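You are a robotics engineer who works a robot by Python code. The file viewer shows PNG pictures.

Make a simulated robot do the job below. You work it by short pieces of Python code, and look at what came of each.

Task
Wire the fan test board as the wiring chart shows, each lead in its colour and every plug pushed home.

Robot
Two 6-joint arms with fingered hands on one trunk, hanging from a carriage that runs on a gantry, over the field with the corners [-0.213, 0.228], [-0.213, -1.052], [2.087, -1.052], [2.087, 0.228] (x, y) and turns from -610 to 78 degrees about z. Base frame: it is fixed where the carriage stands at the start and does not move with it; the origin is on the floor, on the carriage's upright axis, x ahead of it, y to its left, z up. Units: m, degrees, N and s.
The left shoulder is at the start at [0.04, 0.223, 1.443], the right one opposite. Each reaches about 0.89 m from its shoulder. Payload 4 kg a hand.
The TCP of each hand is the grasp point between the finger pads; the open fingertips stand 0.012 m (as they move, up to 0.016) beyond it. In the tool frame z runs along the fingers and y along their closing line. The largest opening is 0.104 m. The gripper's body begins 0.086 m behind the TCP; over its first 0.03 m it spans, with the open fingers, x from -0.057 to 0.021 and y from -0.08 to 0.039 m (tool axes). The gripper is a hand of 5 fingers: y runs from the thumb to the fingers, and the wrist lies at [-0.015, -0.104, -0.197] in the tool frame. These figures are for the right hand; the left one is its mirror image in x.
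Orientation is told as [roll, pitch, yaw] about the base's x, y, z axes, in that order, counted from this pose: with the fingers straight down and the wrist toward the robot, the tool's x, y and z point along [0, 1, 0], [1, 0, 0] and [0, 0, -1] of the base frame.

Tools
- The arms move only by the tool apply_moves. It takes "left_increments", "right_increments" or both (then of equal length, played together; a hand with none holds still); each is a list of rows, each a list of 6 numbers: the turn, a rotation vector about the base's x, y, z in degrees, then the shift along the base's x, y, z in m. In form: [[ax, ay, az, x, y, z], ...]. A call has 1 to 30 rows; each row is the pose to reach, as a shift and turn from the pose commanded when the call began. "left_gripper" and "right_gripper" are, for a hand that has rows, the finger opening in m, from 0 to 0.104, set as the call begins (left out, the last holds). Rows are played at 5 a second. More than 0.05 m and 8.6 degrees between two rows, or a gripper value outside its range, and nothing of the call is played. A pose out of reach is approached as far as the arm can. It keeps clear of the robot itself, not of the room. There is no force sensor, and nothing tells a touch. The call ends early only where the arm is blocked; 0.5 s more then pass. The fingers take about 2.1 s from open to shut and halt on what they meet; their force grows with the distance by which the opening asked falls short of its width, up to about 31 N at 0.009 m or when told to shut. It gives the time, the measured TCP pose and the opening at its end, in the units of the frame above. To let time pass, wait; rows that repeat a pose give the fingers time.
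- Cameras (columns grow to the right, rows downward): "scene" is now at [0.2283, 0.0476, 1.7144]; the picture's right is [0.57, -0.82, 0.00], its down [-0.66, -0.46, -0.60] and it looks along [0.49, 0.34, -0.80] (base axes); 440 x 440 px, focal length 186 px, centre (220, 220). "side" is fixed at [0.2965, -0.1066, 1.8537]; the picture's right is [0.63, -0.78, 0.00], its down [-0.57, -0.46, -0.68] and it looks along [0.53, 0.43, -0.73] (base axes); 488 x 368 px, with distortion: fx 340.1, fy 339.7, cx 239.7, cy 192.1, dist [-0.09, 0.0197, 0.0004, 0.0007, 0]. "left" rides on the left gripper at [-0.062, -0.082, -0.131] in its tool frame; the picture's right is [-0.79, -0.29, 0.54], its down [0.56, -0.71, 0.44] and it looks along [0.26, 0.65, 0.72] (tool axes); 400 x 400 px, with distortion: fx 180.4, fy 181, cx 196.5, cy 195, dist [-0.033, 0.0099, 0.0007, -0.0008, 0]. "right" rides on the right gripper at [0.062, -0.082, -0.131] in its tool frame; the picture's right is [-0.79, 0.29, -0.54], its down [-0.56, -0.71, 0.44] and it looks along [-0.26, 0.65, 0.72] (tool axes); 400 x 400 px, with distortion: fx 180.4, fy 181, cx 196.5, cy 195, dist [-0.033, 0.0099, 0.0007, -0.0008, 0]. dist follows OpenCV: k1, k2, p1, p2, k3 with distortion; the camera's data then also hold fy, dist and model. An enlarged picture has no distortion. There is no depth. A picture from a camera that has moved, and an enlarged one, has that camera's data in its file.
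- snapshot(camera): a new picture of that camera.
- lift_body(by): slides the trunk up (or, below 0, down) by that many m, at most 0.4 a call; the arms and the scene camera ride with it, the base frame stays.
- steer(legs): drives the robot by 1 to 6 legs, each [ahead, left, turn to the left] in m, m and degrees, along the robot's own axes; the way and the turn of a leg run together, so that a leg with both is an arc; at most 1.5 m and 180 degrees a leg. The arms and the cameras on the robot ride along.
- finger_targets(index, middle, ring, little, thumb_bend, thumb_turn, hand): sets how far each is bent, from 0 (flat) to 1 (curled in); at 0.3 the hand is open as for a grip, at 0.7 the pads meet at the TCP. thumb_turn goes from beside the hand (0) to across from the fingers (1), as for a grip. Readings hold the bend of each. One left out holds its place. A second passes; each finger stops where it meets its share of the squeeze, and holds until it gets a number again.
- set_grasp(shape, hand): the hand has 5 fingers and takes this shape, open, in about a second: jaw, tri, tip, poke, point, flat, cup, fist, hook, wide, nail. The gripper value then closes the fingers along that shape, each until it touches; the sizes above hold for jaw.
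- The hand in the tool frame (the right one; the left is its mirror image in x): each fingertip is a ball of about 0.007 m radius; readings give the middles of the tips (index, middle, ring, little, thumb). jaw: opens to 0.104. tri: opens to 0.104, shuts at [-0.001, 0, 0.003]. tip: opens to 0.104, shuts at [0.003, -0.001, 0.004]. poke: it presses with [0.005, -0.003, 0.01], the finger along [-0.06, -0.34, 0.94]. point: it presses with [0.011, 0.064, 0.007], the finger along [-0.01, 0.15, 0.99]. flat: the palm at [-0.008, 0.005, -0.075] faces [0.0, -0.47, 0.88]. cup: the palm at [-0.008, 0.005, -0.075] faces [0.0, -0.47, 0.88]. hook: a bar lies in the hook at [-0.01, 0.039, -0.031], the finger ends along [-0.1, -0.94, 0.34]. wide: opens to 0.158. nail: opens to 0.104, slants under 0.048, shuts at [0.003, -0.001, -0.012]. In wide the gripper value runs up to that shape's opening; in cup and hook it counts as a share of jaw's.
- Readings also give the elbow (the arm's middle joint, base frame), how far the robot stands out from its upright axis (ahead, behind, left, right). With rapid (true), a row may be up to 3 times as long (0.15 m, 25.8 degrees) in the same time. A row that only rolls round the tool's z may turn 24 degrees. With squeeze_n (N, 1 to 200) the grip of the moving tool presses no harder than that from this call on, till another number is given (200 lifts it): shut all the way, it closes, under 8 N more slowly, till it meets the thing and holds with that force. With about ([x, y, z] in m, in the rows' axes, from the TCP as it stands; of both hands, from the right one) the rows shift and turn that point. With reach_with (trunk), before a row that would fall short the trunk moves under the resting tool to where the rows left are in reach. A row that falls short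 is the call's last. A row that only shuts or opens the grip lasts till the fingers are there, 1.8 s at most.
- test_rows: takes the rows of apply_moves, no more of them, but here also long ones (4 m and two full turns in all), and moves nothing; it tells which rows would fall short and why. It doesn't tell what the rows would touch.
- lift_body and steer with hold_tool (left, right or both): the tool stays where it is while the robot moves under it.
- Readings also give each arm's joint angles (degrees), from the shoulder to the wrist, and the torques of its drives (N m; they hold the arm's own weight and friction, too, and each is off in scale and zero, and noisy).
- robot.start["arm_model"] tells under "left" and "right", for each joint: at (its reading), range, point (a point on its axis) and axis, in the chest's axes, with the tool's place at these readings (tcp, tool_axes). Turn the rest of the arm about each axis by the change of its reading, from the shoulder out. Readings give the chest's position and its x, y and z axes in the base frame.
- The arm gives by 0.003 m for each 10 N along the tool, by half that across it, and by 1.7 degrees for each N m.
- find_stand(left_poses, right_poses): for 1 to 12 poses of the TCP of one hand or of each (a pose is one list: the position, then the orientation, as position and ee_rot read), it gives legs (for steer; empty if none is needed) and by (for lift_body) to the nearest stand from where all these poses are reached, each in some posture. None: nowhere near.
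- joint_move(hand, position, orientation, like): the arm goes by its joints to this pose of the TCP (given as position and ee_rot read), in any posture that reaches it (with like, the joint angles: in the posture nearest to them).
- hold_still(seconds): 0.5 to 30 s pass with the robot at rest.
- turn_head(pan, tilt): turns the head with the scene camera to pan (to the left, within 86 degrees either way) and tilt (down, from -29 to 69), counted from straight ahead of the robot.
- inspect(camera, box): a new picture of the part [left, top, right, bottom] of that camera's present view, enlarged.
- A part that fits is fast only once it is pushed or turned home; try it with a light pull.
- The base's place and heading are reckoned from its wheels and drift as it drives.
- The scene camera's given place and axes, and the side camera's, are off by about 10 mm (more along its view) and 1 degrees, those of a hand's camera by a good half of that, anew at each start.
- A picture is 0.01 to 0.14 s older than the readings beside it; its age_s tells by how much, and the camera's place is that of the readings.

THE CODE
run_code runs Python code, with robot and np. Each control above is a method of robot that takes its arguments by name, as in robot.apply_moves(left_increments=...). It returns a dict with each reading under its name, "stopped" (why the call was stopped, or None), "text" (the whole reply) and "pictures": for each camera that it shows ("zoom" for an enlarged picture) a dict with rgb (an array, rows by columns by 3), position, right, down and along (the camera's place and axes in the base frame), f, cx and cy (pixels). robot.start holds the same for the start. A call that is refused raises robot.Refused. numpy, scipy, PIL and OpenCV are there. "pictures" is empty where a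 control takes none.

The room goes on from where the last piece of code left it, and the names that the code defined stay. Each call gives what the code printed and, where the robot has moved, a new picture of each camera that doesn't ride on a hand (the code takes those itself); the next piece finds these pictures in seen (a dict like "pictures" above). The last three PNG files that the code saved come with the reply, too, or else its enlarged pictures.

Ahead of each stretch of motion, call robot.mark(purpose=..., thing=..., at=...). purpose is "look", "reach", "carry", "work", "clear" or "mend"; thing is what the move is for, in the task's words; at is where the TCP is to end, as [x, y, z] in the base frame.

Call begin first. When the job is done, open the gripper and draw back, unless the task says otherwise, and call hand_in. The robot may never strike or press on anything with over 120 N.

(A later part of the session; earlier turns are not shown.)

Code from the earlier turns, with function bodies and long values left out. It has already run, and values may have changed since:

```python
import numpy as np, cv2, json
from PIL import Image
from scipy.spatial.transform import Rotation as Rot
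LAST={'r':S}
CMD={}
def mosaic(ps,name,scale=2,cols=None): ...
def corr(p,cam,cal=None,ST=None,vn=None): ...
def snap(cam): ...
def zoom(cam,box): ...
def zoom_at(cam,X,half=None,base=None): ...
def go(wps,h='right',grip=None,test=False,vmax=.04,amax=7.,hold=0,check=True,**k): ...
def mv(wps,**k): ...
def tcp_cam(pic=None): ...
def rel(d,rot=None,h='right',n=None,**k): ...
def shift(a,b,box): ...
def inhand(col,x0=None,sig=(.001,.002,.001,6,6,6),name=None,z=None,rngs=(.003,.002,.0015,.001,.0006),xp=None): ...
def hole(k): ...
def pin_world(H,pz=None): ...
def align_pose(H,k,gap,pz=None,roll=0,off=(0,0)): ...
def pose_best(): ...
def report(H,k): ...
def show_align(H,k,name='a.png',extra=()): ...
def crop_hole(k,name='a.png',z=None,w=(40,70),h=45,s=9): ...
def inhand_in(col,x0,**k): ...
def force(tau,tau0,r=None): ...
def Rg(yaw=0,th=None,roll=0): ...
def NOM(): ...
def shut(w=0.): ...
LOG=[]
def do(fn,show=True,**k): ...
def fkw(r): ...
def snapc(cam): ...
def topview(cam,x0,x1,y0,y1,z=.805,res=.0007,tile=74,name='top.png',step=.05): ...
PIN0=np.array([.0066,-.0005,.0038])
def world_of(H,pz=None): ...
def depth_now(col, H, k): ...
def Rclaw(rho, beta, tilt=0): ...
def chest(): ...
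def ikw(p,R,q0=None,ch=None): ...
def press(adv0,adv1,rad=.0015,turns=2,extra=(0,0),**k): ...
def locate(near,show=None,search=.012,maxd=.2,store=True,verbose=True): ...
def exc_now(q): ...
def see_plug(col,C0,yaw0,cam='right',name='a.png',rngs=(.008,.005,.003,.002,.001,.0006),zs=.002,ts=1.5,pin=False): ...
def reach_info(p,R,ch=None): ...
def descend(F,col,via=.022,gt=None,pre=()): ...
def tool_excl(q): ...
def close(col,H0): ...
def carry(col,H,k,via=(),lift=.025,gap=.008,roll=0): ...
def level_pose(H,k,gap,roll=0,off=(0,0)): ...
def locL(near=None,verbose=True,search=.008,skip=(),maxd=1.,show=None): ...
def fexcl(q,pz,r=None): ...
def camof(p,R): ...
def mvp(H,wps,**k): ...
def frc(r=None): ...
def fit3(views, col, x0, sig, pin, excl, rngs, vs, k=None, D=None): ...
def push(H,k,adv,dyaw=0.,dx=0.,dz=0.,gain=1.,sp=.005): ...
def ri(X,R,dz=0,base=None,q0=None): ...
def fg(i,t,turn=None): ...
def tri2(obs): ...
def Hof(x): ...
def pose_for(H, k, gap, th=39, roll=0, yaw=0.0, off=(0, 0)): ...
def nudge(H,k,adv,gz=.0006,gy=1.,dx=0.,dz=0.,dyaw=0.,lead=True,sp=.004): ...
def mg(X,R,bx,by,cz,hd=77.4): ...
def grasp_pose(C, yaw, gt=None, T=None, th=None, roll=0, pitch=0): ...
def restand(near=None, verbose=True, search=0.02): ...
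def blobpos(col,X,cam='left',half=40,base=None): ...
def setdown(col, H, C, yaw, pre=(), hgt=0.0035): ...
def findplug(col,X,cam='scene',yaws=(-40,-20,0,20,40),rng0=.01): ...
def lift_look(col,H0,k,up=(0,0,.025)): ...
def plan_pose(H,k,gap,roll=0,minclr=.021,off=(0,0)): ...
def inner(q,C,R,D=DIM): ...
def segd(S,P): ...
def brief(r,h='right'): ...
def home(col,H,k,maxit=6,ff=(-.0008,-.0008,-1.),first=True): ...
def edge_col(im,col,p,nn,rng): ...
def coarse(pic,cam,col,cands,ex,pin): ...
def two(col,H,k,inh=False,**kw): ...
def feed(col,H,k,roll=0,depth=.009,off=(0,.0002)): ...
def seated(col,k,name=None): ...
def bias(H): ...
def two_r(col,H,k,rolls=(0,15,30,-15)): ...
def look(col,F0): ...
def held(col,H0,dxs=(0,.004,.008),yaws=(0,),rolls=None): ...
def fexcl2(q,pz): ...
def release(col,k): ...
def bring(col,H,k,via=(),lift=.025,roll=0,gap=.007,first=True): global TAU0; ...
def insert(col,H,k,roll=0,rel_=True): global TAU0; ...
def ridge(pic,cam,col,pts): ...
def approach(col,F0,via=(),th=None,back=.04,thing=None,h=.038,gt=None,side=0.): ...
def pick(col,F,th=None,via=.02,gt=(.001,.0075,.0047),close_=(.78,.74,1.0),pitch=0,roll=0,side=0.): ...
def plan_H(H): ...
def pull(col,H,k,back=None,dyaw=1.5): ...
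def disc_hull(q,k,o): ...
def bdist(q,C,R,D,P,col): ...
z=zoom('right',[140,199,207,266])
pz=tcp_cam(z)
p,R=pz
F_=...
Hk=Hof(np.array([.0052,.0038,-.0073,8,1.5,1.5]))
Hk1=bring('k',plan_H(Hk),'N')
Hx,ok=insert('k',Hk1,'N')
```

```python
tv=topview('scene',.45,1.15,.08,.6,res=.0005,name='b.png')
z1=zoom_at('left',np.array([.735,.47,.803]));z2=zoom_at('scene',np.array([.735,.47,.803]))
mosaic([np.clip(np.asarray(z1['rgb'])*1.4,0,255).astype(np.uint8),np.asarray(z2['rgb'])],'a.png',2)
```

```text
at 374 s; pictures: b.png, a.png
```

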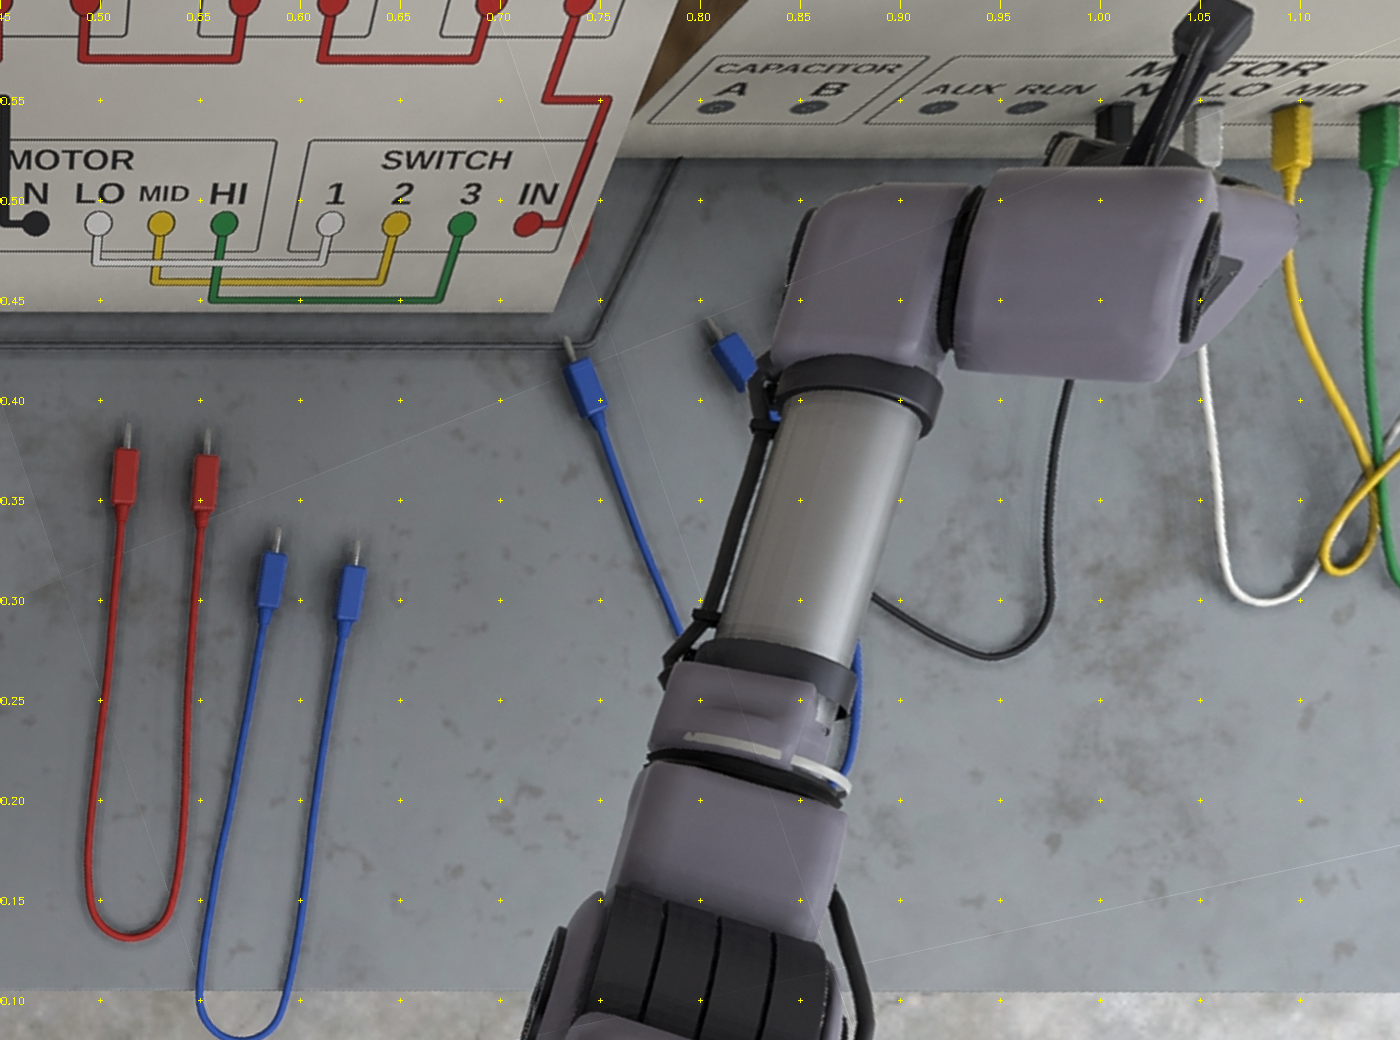

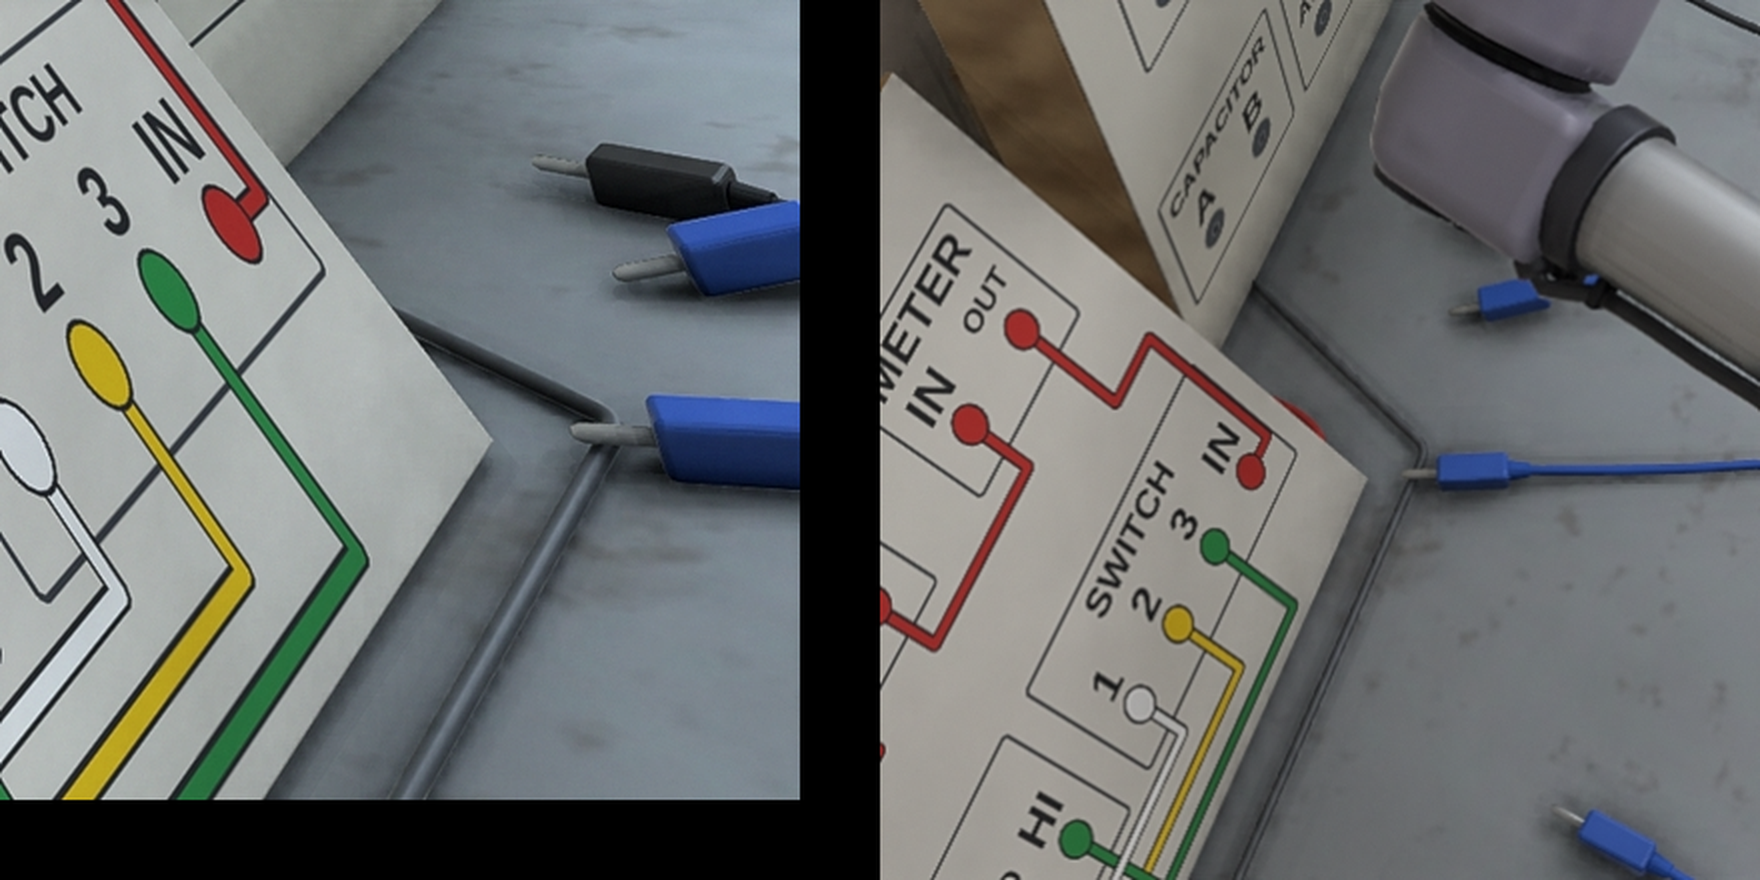

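```python
seenb=set()
for fn,k_,r_ in LOG:
    if fn in('finger_targets','set_grasp') and k_.get('hand')=='right':
        b=tuple(r_['right_bend'])
        if b in seenb: continue
        seenb.add(b);print(fn,{a:v for a,v in k_.items() if a!='hand'},b,r_['right_fingertips'][0],r_['right_fingertips'][4])
print(LAST['r']['right_fingertips'])
Tc=np.array([[.0062,.007,.004],[0,-.0075,.003]]);To=np.array([[.0068,.0196,.0036],[-.0003,-.0209,.003]])
for yaw in(90,100,110):
  for th in(20,26,32):
    R=Rg(yaw,th);print(yaw,th,'closed',(Tc@R.T*1000).round(1).tolist(),'open',(To@R.T*1000).round(1).tolist(),'cam',(camof(np.zeros(3),R)*1000).round(),'PIP',(R@[.011,.046,-.03]*1000).round(),'knuck',(R@[-.05,.033,-.03]*1000).round(),mg([.738,.468,.81],R,.33,.045,1.359))
mosaic([snap('right')],'a.png',1)
```

```text
finger_targets {'index': 0.72, 'thumb_bend': 0.72, 'thumb_turn': 0.93} (0.72, 1.0, 1.0, 1.0, 0.62, 0.92) [0.0059, 0.0014, 0.0024] [0.0129, -0.0172, 0.0023]
finger_targets {'index': 0.61, 'thumb_bend': 0.61, 'thumb_turn': 0.942} (0.62, 1.0, 1.0, 1.0, 0.61, 0.96) [0.0069, 0.0151, 0.0047] [0.007, -0.0209, 0.0035]
finger_targets {'index': 0.72, 'thumb_bend': 0.72, 'thumb_turn': 0.942} (0.62, 1.0, 1.0, 1.0, 0.71, 0.97) [0.0068, 0.0162, 0.0044] [0.0075, -0.0058, 0.0032]
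finger_targets {'index': 0.6, 'thumb_bend': 0.6, 'thumb_turn': 0.945} (0.6, 1.0, 1.0, 1.0, 0.61, 0.96) [0.0073, 0.0203, 0.0041] [0.0071, -0.0205, 0.0026]
finger_targets {'index': 0.76, 'thumb_bend': 0.76, 'thumb_turn': 0.942} (0.66, 1.0, 1.0, 1.0, 0.71, 0.97) [0.0071, 0.0137, 0.0033] [0.0072, -0.0071, 0.003]
finger_targets {'index': 0.56, 'thumb_bend': 0.65, 'thumb_turn': 0.942} (0.56, 1.0, 1.0, 1.0, 0.65, 0.96) [0.0078, 0.0247, 0.0038] [0.0063, -0.0159, 0.0041]
finger_targets {'index': 0.76, 'thumb_bend': 0.76, 'thumb_turn': 0.942} (0.63, 1.0, 1.0, 1.0, 0.73, 0.98) [0.0066, 0.0173, 0.0027] [0.0075, -0.0034, 0.0021]
finger_targets {'thumb_turn': 0.925} (0.61, 1.0, 1.0, 1.0, 0.72, 0.95) [0.0075, 0.0189, 0.004] [0.0102, -0.0004, -0.0002]
finger_targets {'index': 0.53, 'thumb_bend': 0.62, 'thumb_turn': 0.942} (0.53, 1.0, 1.0, 1.0, 0.62, 0.95) [0.0072, 0.0306, 0.004] [0.0072, -0.0199, 0.0026]
finger_targets {'index': 0.8, 'thumb_bend': 0.72, 'thumb_turn': 0.942} (0.7, 1.0, 1.0, 1.0, 0.69, 0.97) [0.0067, 0.011, 0.0006] [0.0077, -0.0104, 0.0028]
finger_targets {'index': 0.78, 'thumb_bend': 0.755, 'thumb_turn': 1.0} (0.71, 1.0, 1.0, 1.0, 0.69, 1.0) [0.0062, 0.0106, -0.0011] [0.0002, -0.0089, 0.0028]
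finger_targets {'index': 0.6, 'thumb_bend': 0.6, 'thumb_turn': 1.0} (0.61, 1.0, 1.0, 1.0, 0.6, 1.0) [0.0061, 0.0192, 0.003] [0.0004, -0.0208, 0.003]
finger_targets {'index': 0.78, 'thumb_bend': 0.755, 'thumb_turn': 1.0} (0.65, 1.0, 1.0, 1.0, 0.71, 1.0) [0.007, 0.0157, 0.0028] [-0.0002, -0.0018, 0.0021]
finger_targets {'index': 0.6, 'thumb_bend': 0.6, 'thumb_turn': 1.0} (0.6, 1.0, 1.0, 1.0, 0.6, 1.0) [0.0069, 0.0194, 0.0052] [0.0002, -0.0214, 0.0027]
finger_targets {'index': 0.78, 'thumb_bend': 0.755, 'thumb_turn': 1.0} (0.62, 1.0, 1.0, 1.0, 0.73, 1.0) [0.0068, 0.0174, 0.004] [0.0027, -0.0006, 0.001]
finger_targets {'index': 0.6, 'thumb_bend': 0.6, 'thumb_turn': 1.0} (0.6, 1.0, 1.0, 1.0, 0.5, 1.0) [0.0065, 0.0196, 0.0039] [0.0001, -0.0341, 0.0029]
finger_targets {'index': 0.6, 'thumb_bend': 0.6, 'thumb_turn': 1.0} (0.6, 1.0, 1.0, 1.0, 0.59, 1.0) [0.0065, 0.0196, 0.0039] [0.0, -0.0209, 0.0026]
finger_targets {'index': 0.78, 'thumb_bend': 0.755, 'thumb_turn': 1.0} (0.64, 1.0, 1.0, 1.0, 0.72, 1.0) [0.0073, 0.0165, 0.0024] [0.0014, -0.0035, 0.002]
finger_targets {'index': 0.6, 'thumb_bend': 0.6, 'thumb_turn': 1.0} (0.6, 1.0, 1.0, 1.0, 0.58, 1.0) [0.0069, 0.0209, 0.0041] [-0.0003, -0.0214, 0.003]
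finger_targets {'index': 0.78, 'thumb_bend': 0.755, 'thumb_turn': 1.0} (0.63, 1.0, 1.0, 1.0, 0.71, 1.0) [0.0074, 0.0168, 0.0029] [0.0003, -0.0019, 0.0008]
finger_targets {'index': 0.78, 'thumb_bend': 0.755, 'thumb_turn': 1.0} (0.56, 1.0, 1.0, 1.0, 0.77, 1.0) [0.0076, 0.0229, 0.0058] [0.0016, 0.0056, -0.0019]
finger_targets {'index': 0.48, 'thumb_bend': 0.65, 'thumb_turn': 1.0} (0.47, 1.0, 1.0, 1.0, 0.65, 1.0) [0.0091, 0.0366, 0.005] [0.0005, -0.0151, 0.0034]
finger_targets {'index': 0.78, 'thumb_bend': 0.755, 'thumb_turn': 1.0} (0.56, 1.0, 1.0, 1.0, 0.75, 1.0) [0.0073, 0.0237, 0.0062] [0.0029, 0.005, -0.0027]
finger_targets {'index': 0.485, 'thumb_bend': 0.715, 'thumb_turn': 1.0} (0.48, 1.0, 1.0, 1.0, 0.78, 1.0) [0.0093, 0.0337, 0.0052] [0.0053, 0.0051, -0.0017]
finger_targets {'thumb_bend': 0.68} (0.48, 1.0, 1.0, 1.0, 0.64, 1.0) [0.0098, 0.0353, 0.0042] [-0.0002, -0.0094, 0.0017]
finger_targets {'index': 0.78, 'thumb_bend': 0.74, 'thumb_turn': 1.0} (0.65, 1.0, 1.0, 1.0, 0.7, 1.0) [0.0068, 0.0146, 0.0037] [-0.0004, -0.0049, 0.0027]
finger_targets {'index': 0.6, 'thumb_bend': 0.635, 'thumb_turn': 1.0} (0.6, 1.0, 1.0, 1.0, 0.63, 1.0) [0.0067, 0.0199, 0.0041] [0.0007, -0.0167, 0.0035]
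finger_targets {'index': 0.78, 'thumb_bend': 0.74, 'thumb_turn': 1.0} (0.68, 1.0, 1.0, 1.0, 0.7, 1.0) [0.0068, 0.0125, 0.0029] [-0.0005, -0.0074, 0.0046]
finger_targets {'index': 0.78, 'thumb_bend': 0.74, 'thumb_turn': 1.0} (0.64, 1.0, 1.0, 1.0, 0.7, 1.0) [0.0072, 0.017, 0.003] [0.0001, -0.0033, 0.002]
[[0.0068, 0.0196, 0.0036], [-0.01, -0.0022, -0.0592], [-0.0267, -0.0052, -0.0652], [-0.043, -0.0068, -0.0699], [-0.0003, -0.0209, 0.003]]
90 20 closed [[-5.6, 8.2, -2.2], [-2.6, -7.3, -2.2]] open [[-3.3, 20.6, -2.6], [-5.2, -20.4, -1.3]] cam [-31. -70. 159.] PIP [10. 47. 28.] knuck [63. 21.  9.] 39
90 26 closed [[-5.8, 8.2, -1.6], [-2.8, -7.3, -2.0]] open [[-3.6, 20.6, -2.3], [-5.3, -20.4, -0.8]] cam [-14. -70. 162.] PIP [13. 47. 27.] knuck [64. 21.  2.] 41
90 32 closed [[-5.9, 8.2, -1.0], [-3.0, -7.3, -1.7]] open [[-3.8, 20.6, -1.9], [-5.3, -20.4, -0.2]] cam [  3. -70. 162.] PIP [16. 47. 26.] knuck [64. 21. -4.] 43
100 20 closed [[-6.9, 7.1, -2.2], [-1.3, -7.7, -2.2]] open [[-6.8, 19.7, -2.6], [-1.5, -21.0, -1.3]] cam [-18. -74. 159.] PIP [ 2. 48. 28.] knuck [58. 32.  9.] 40
100 26 closed [[-7.1, 7.1, -1.6], [-1.5, -7.7, -2.0]] open [[-7.1, 19.7, -2.3], [-1.6, -21.0, -0.8]] cam [ -2. -71. 162.] PIP [ 4. 49. 27.] knuck [59. 32.  2.] 42
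100 32 closed [[-7.2, 7.1, -1.0], [-1.7, -7.7, -1.7]] open [[-7.3, 19.7, -1.9], [-1.7, -21.0, -0.2]] cam [ 15. -68. 162.] PIP [ 7. 49. 26.] knuck [59. 32. -4.] 44
110 20 closed [[-8.0, 5.8, -2.2], [0.0, -7.8, -2.2]] open [[-10.2, 18.2, -2.6], [2.1, -21.0, -1.3]] cam [ -5. -76. 159.] PIP [-7. 48. 28.] knuck [52. 41.  9.] 41
110 26 closed [[-8.2, 5.7, -1.6], [-0.2, -7.8, -2.0]] open [[-10.4, 18.2, -2.3], [2.0, -21.0, -0.8]] cam [ 11. -71. 162.] PIP [-4. 49. 27.] knuck [53. 41.  2.] 43
110 32 closed [[-8.4, 5.7, -1.0], [-0.3, -7.9, -1.7]] open [[-10.6, 18.1, -1.9], [2.0, -21.0, -0.2]] cam [ 27. -65. 162.] PIP [-2. 50. 26.] knuck [53. 41. -4.] 41
at 374 s; pictures: a.png
```

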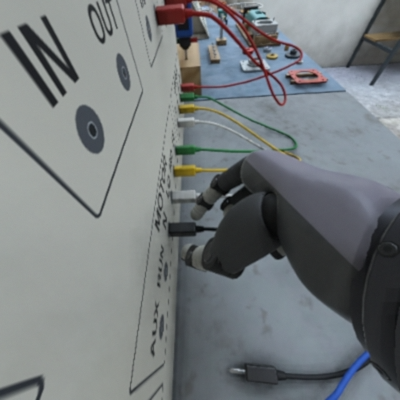

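```python
RC=Rg(105,25);PC=np.array([.7410,.4650,.8090]);p,R=tcp_cam()
wps=[(p-R[:,2]*.04+[.004,0,0],R,.02),(np.array([.885,.425,.92]),Rg(40,32),.04),(np.array([.795,.43,.885]),Rg(95,26),.04),(PC+[.018,-.010,.034],RC,.02)]
CMD['right']=pose_best();print(go(wps,test=True))
robot.mark(purpose='reach',thing='red lead behind the chart, its bend',at=PC.round(3).tolist())
r=mv(wps)
X=np.array([.737,.469,.8025])
z1=zoom_at('right',X,half=50);z2=zoom_at('scene',X+[.03,0,.03]);z3=zoom_at('left',X+[.03,0,.04],half=45)
mosaic([np.clip(np.asarray(z1['rgb'])*1.3,0,255).astype(np.uint8),snap('right'),np.asarray(z2['rgb']),np.asarray(z3['rgb'])],'a.png',2,2)
```

```text
('every row is in reach\nright fingertips at the last pose, as now bent (base frame): [[0.748, 0.474, 0.839], [0.791, 0.459, 0.891], [0.809, 0.457, 0.89], [0.826, 0.456, 0.888], [0.757, 0.434, 0.841]]', 22)
t 378.6  [0.756, 0.4546, 0.8427] [24.8, 5.4, 93.6] chest 1.359
  off mm [-2.6 -0.2 -0.3] deg [0.03 0.37 0.27] rows 22
at 379 s; pictures: scene, side, a.png
```

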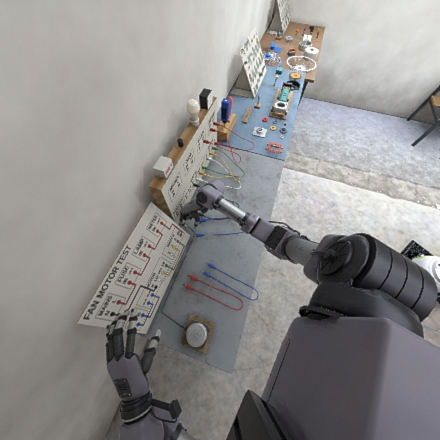

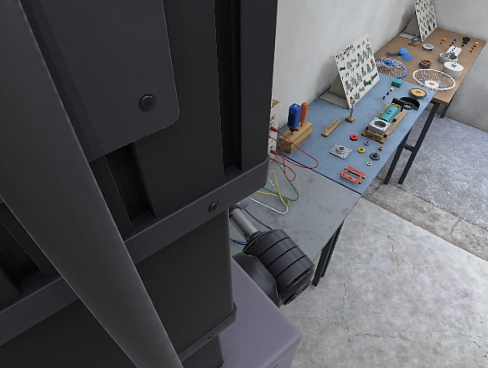

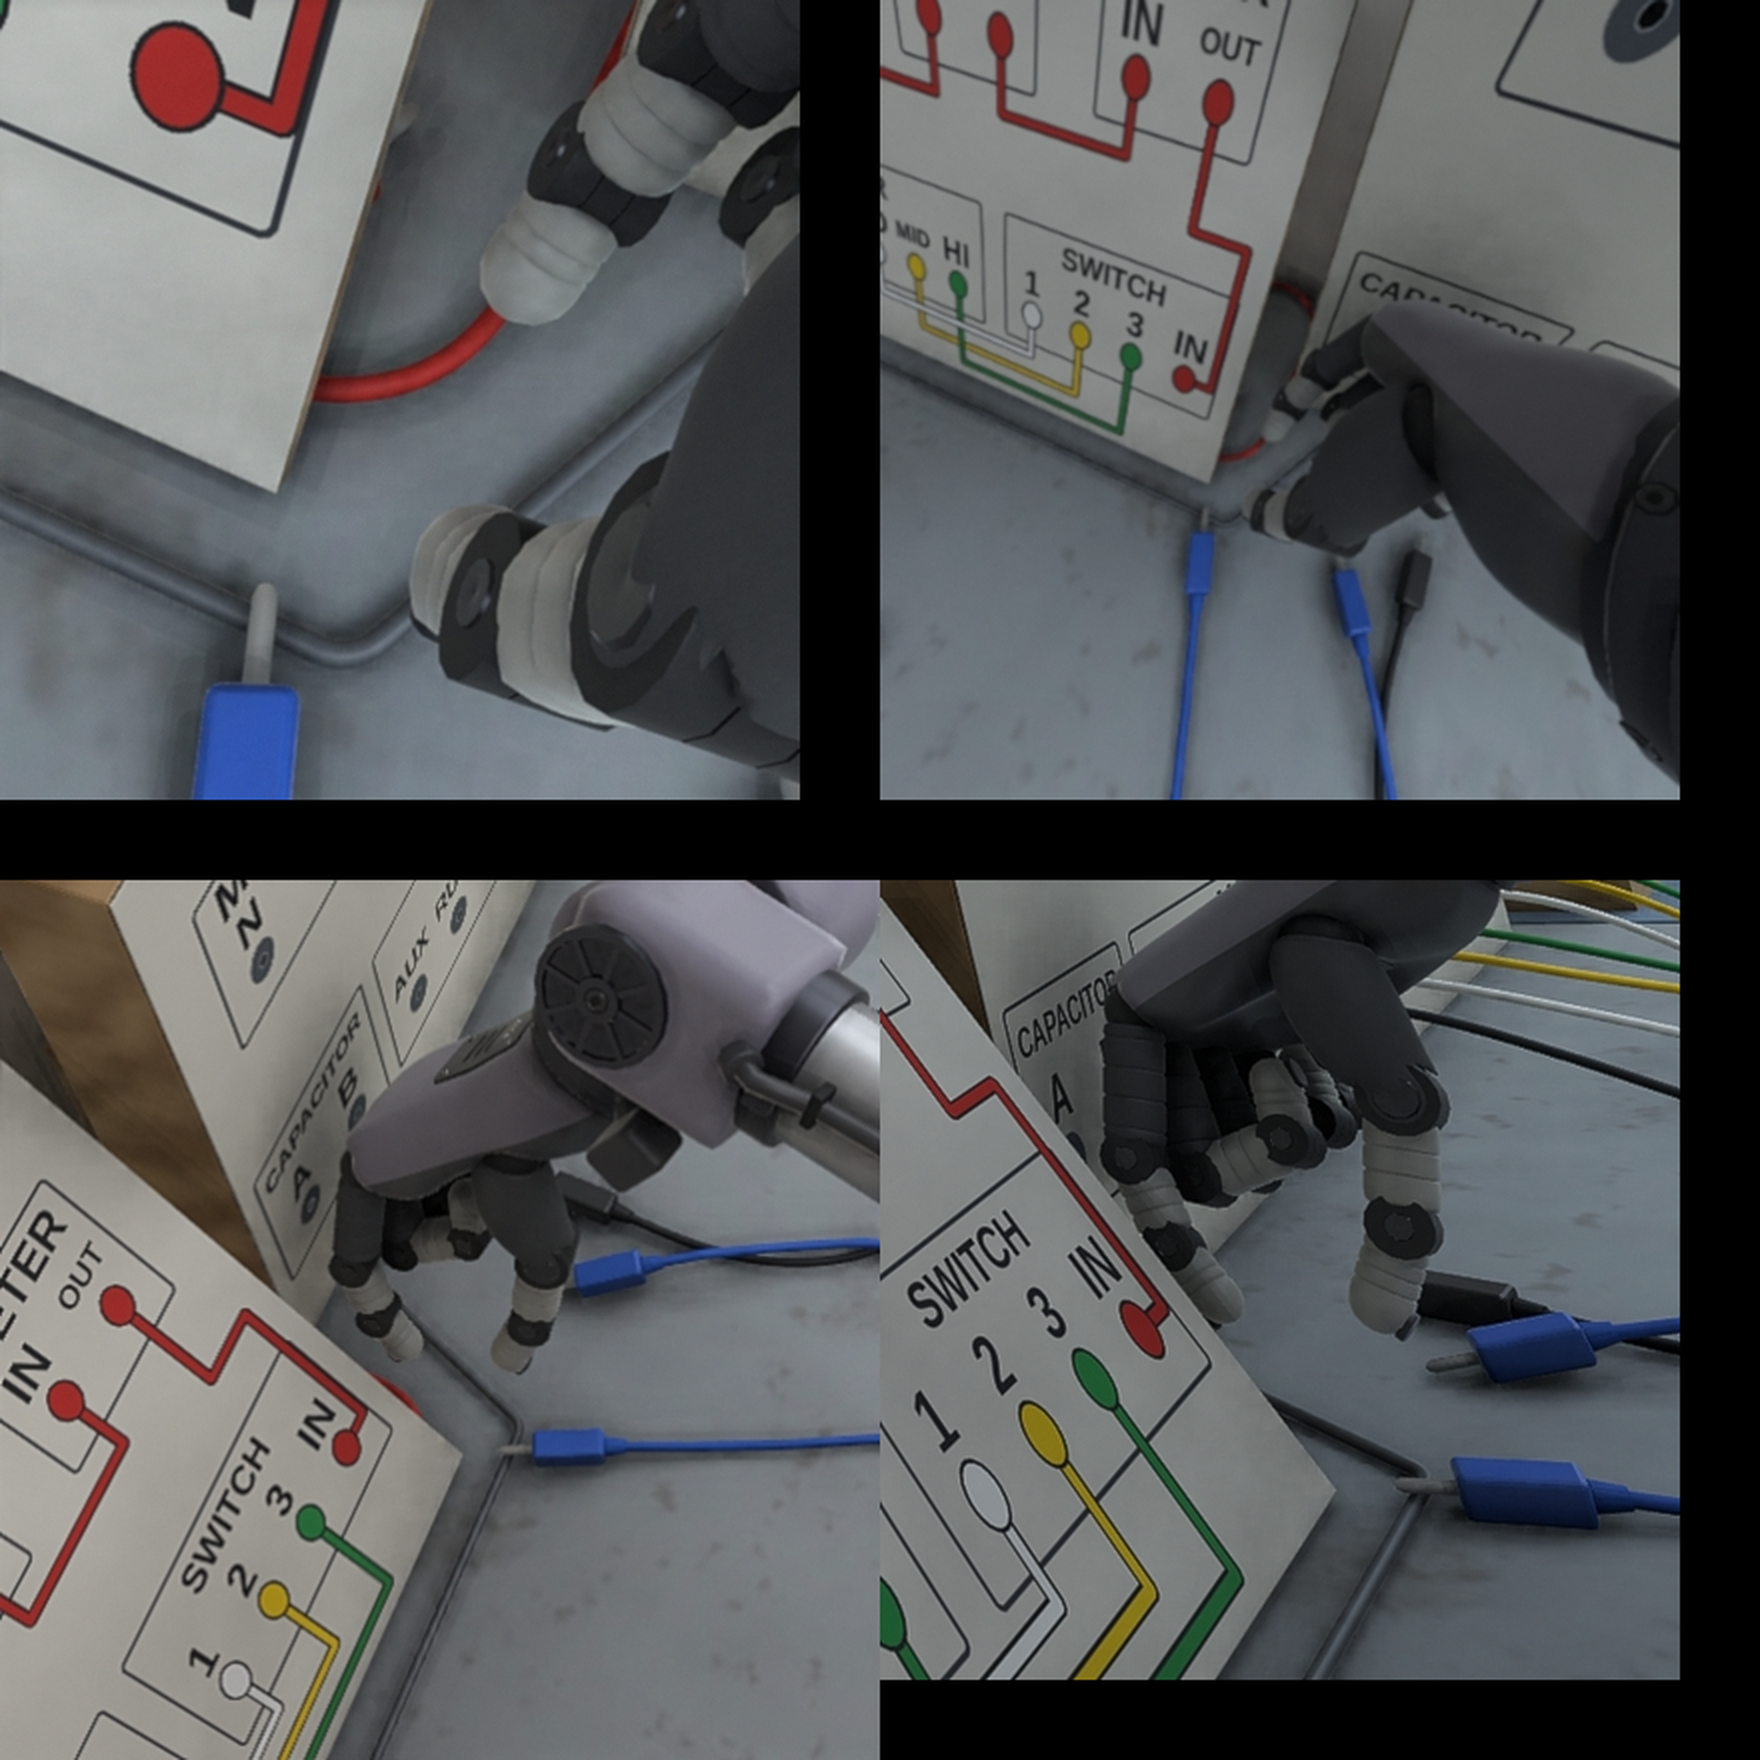

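```python
zs=[zoom_at('right',np.array(X)) for X in([.73,.47,.8025],[.725,.52,.8025],[.73,.60,.8025])]
def br(z,g=2.): return np.clip(255*(np.asarray(z['rgb'])/255.*g)**.85,0,255).astype(np.uint8)
mosaic([br(z) for z in zs],'a.png',1.6)
tv=topview('right',.68,.80,.42,.72,z=.8025,res=.00025,tile=67,name='b.png',step=.02)
im=np.asarray(Image.open('b.png').convert('RGB')).astype(float);Image.fromarray(np.clip(im*1.7,0,255).astype(np.uint8)).save('b.png')
```

```text
at 379 s; pictures: a.png, b.png
```

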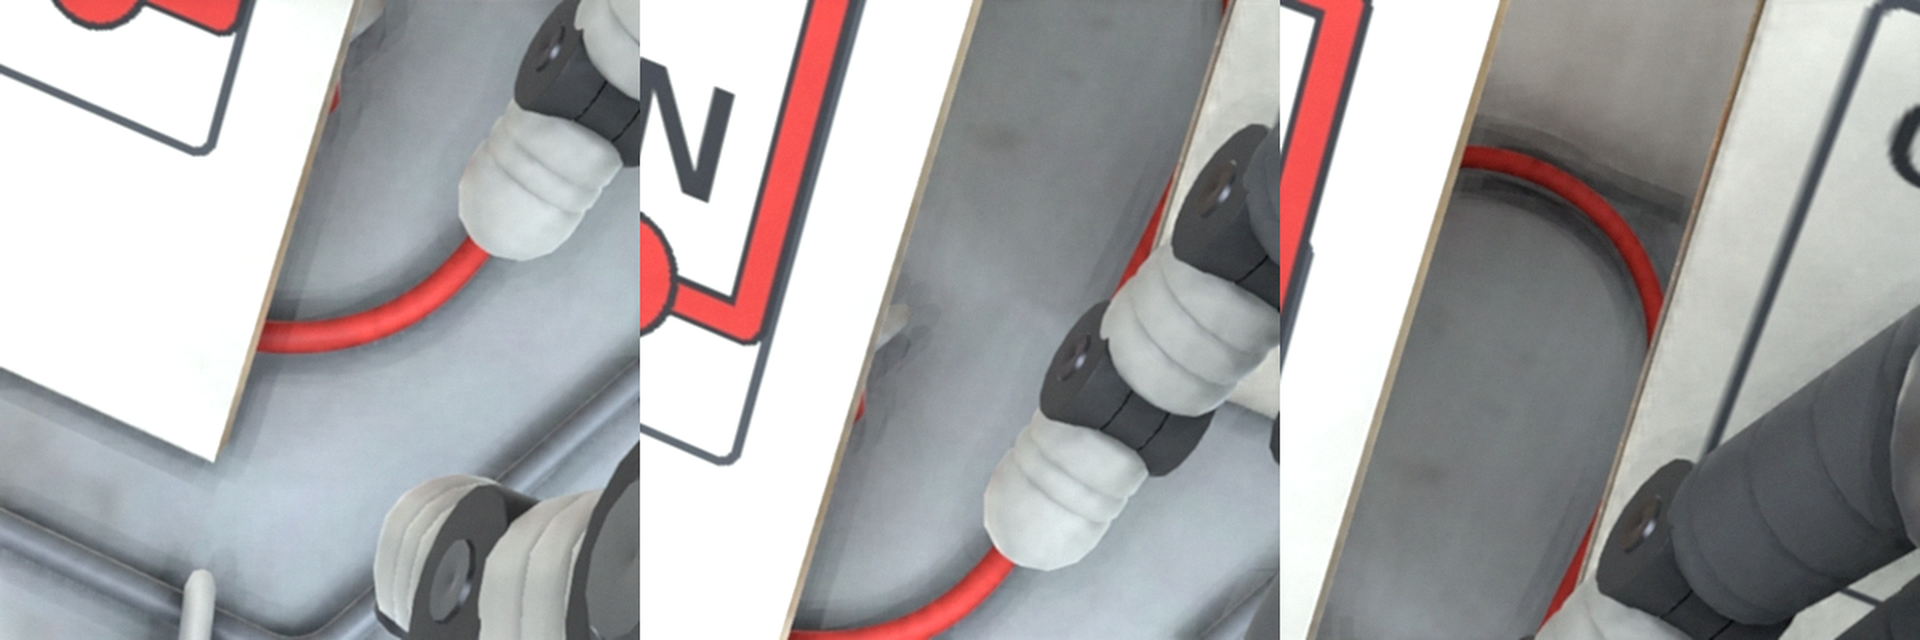

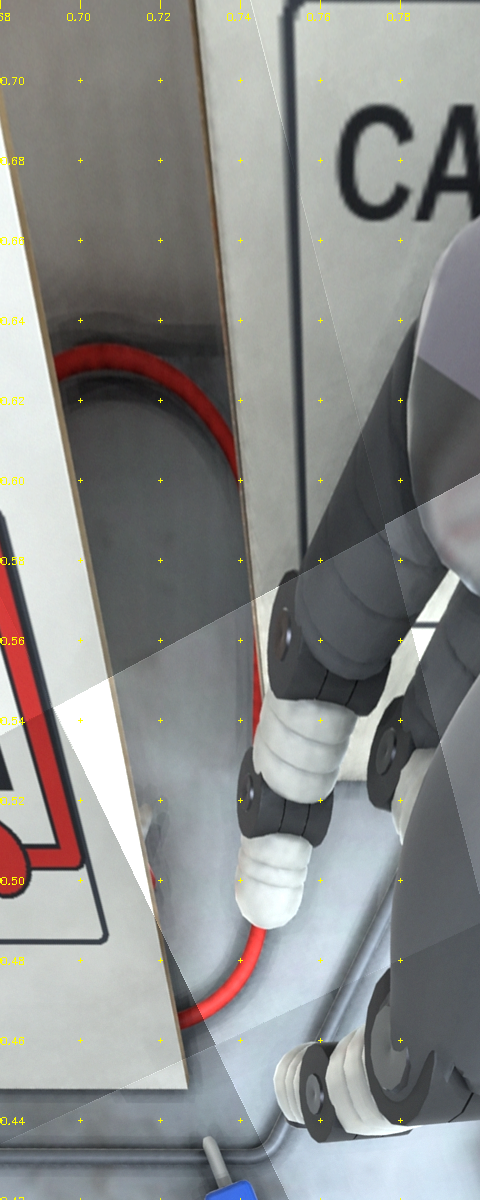

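```python
q1,q2,q3=corr(z1,'right'),corr(z2,'scene'),corr(z3,'left')
def ray_(q,u,v):
    d=q['along']+q['right']*(u-q['cx'])/q['f']+q['down']*(v-q['cy'])/q['f'];return np.array(q['position']),d/np.linalg.norm(d)
def tri_(rs):
    A=sum(np.eye(3)-np.outer(d,d) for o,d in rs);b=sum((np.eye(3)-np.outer(d,d))@o for o,d in rs);X=np.linalg.solve(A,b);return X,[round(1000*np.linalg.norm(np.cross(X-o,d)),1) for o,d in rs]
p,R=tcp_cam();print(p)
for nm,rs in dict(PIP=[ray_(q1,327,15),ray_(q2,174,194),ray_(q3,121.5,139.5)],DIP=[ray_(q1,280,75),ray_(q2,188,219),ray_(q3,144,182)],thDIP=[ray_(q1,236,295),ray_(q2,263,224),ray_(q3,253,171)],midPIP=[ray_(q1,381,91),ray_(q2,199,184),ray_(q3,163,152)],MCP=[ray_(q2,174,130),ray_(q3,113,55)]).items():
    X,e=tri_(rs);print(nm,X.round(4),(X-p).round(4),(R.T@(X-p)).round(4),e)
T=np.array(LAST['r']['right_fingertips']);print((p+T[[0,4]]@R.T).round(4))
for u,v in[(160,195),(180,195),(205,188),(230,172),(250,158),(139,246)]:
    o,d=ray_(q1,u,v);print((o+d*(.8025-o[2])/d[2]).round(4))
mosaic([snap('right')],'a.png',1)
```

```text
[0.75864188 0.4557669  0.84361632]
PIP [0.7547 0.4955 0.8762] [-0.004   0.0397  0.0326] [ 0.0166  0.0367 -0.0322] [np.float64(2.7), np.float64(2.7), np.float64(3.7)]
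DIP [0.7482 0.4858 0.8552] [-0.0104  0.0301  0.0116] [ 0.0138  0.0294 -0.0095] [np.float64(0.6), np.float64(3.0), np.float64(2.8)]
thDIP [0.7594 0.4285 0.8652] [ 0.0007 -0.0273  0.0216] [ 0.0088 -0.0292 -0.0168] [np.float64(1.3), np.float64(3.0), np.float64(4.1)]
midPIP [0.7736 0.4846 0.8654] [0.0149 0.0288 0.0218] [-0.0049  0.0257 -0.0291] [np.float64(1.6), np.float64(2.0), np.float64(1.0)]
MCP [0.7852 0.5027 0.9203] [0.0265 0.047  0.0767] [ 0.0073  0.0379 -0.0855] [np.float64(3.4), np.float64(3.4)]
[[0.7498 0.4747 0.8414]
 [0.7589 0.4347 0.8427]]
[0.7254 0.4648 0.8025]
[0.7308 0.4673 0.8025]
[0.7366 0.4726 0.8025]
[0.7415 0.4808 0.8025]
[0.7453 0.4879 0.8025]
[0.7269 0.4481 0.8025]
at 379 s; pictures: a.png
```

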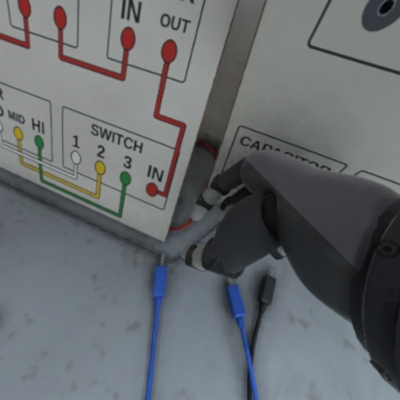

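```python
PC=np.array([.7385,.4695,.8085]);TAU0=LAST['r']['right_joint torques']
r=mv([(PC+[.003,0,.012],RC,.016),(PC,RC,.007)]);print(frc(),r['right_bend'],r['right_fingertips'][0],r['right_fingertips'][4])
p,R=tcp_cam();T=np.array(r['right_fingertips']);print((p+T[[0,4]]@R.T).round(4))
z1=zoom('right',[140,199,207,266]);z2=zoom_at('scene',X*0+[.76,.47,.83]);z3=zoom_at('left',np.array([.76,.47,.83]),half=45)
mosaic([br(z1,1.5),snap('right'),np.asarray(z2['rgb']),br(z3,1.4)],'a.png',2,2)
```

```text
t 380.2  [0.7383, 0.4706, 0.8102] [24.3, 4.7, 93.1] chest 1.359
  off mm [0.2 1.3 1.7] deg [ 0.76 -0.09 -0.18] rows 6
[  0.6   5.2 -13. ] [0.62, 1.0, 1.0, 1.0, 0.6, 1.0] [0.0078, 0.0175, 0.0032] [-0.0002, -0.0201, 0.003]
[[0.7292 0.4882 0.8113]
 [0.7385 0.451  0.8114]]
at 380 s; pictures: scene, side, a.png
```

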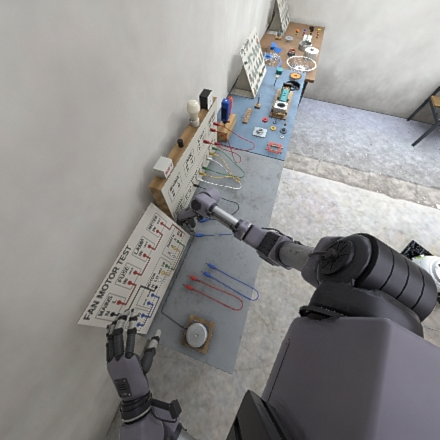

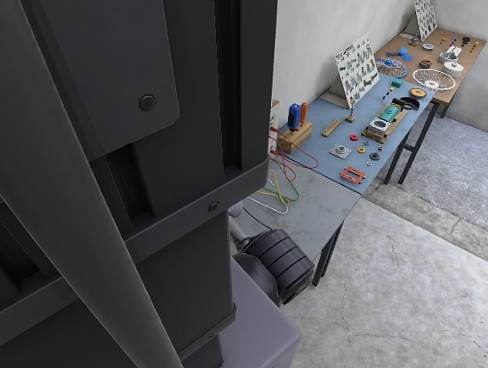

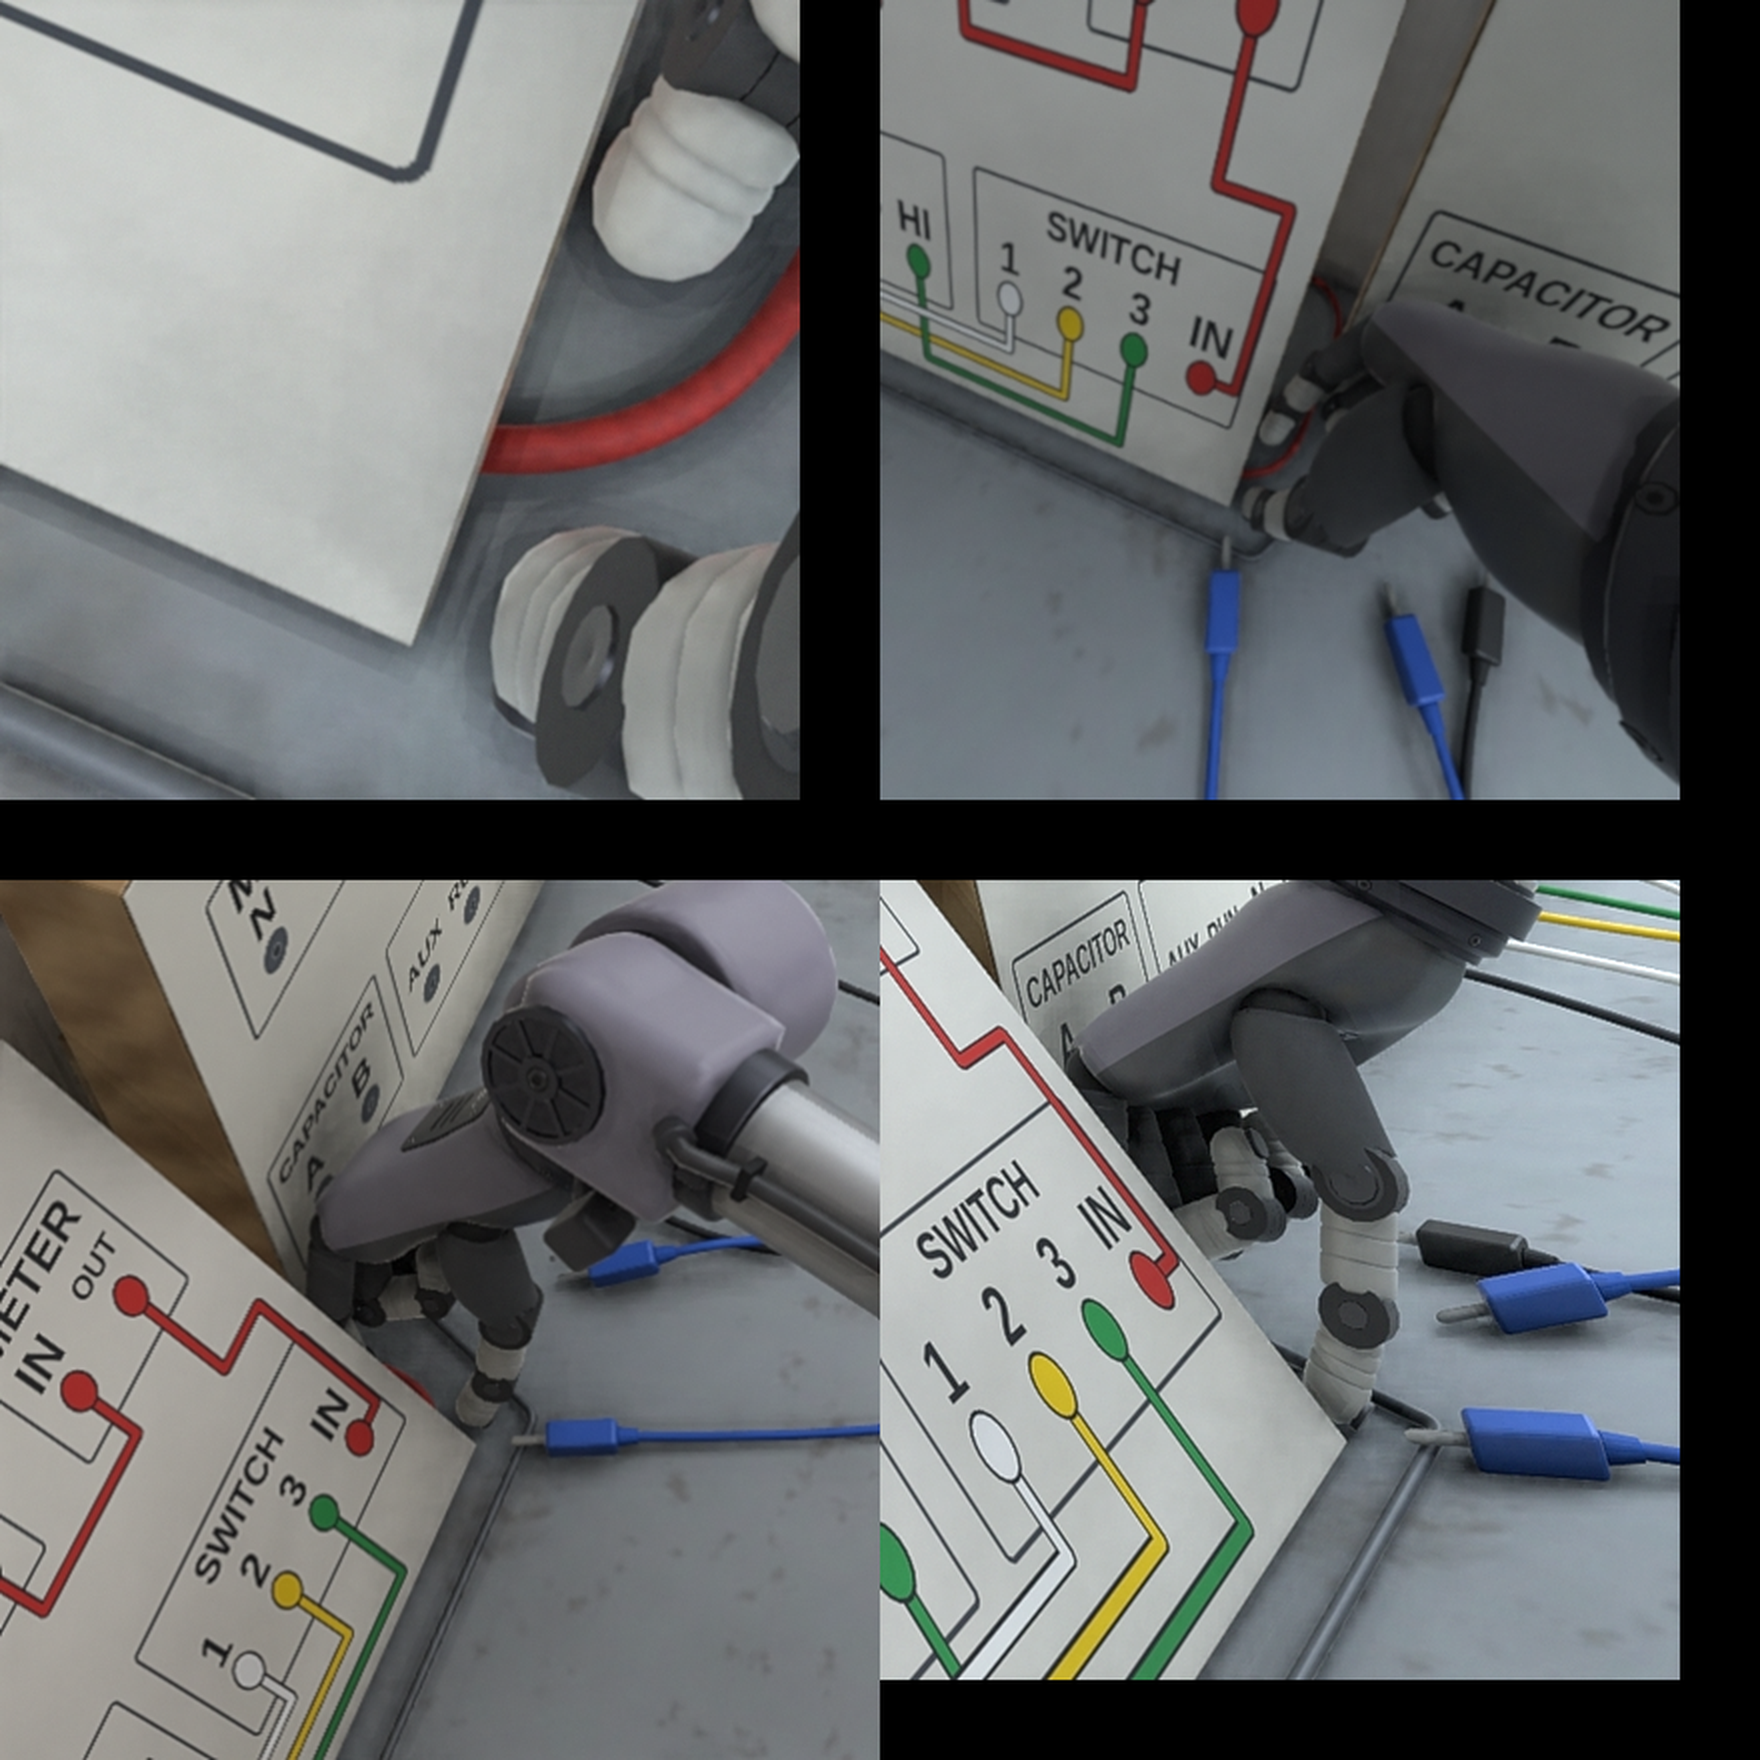

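```python
r=fg(.78,.76,1.0);print(frc())
p,R=tcp_cam();T=np.array(r['right_fingertips']);print(p.round(4),(p+T[[0,4]]@R.T).round(4))
z1=zoom('right',[140,199,207,266]);z2=zoom_at('scene',np.array([.75,.47,.81]))
mosaic([br(z1,1.5),np.asarray(z2['rgb'])],'a.png',2,2)
```

```text
t 381.5 [0.71, 1.0, 1.0, 1.0, 0.73, 1.0] [0.0056, 0.0076, -0.0005] [0.0021, -0.0013, 0.0009]
[ -2.1   6.7 -11.4]
[0.7418 0.4691 0.8117] [[0.7365 0.4767 0.8137]
 [0.7396 0.4677 0.8118]]
at 382 s; pictures: scene, side, a.png
```

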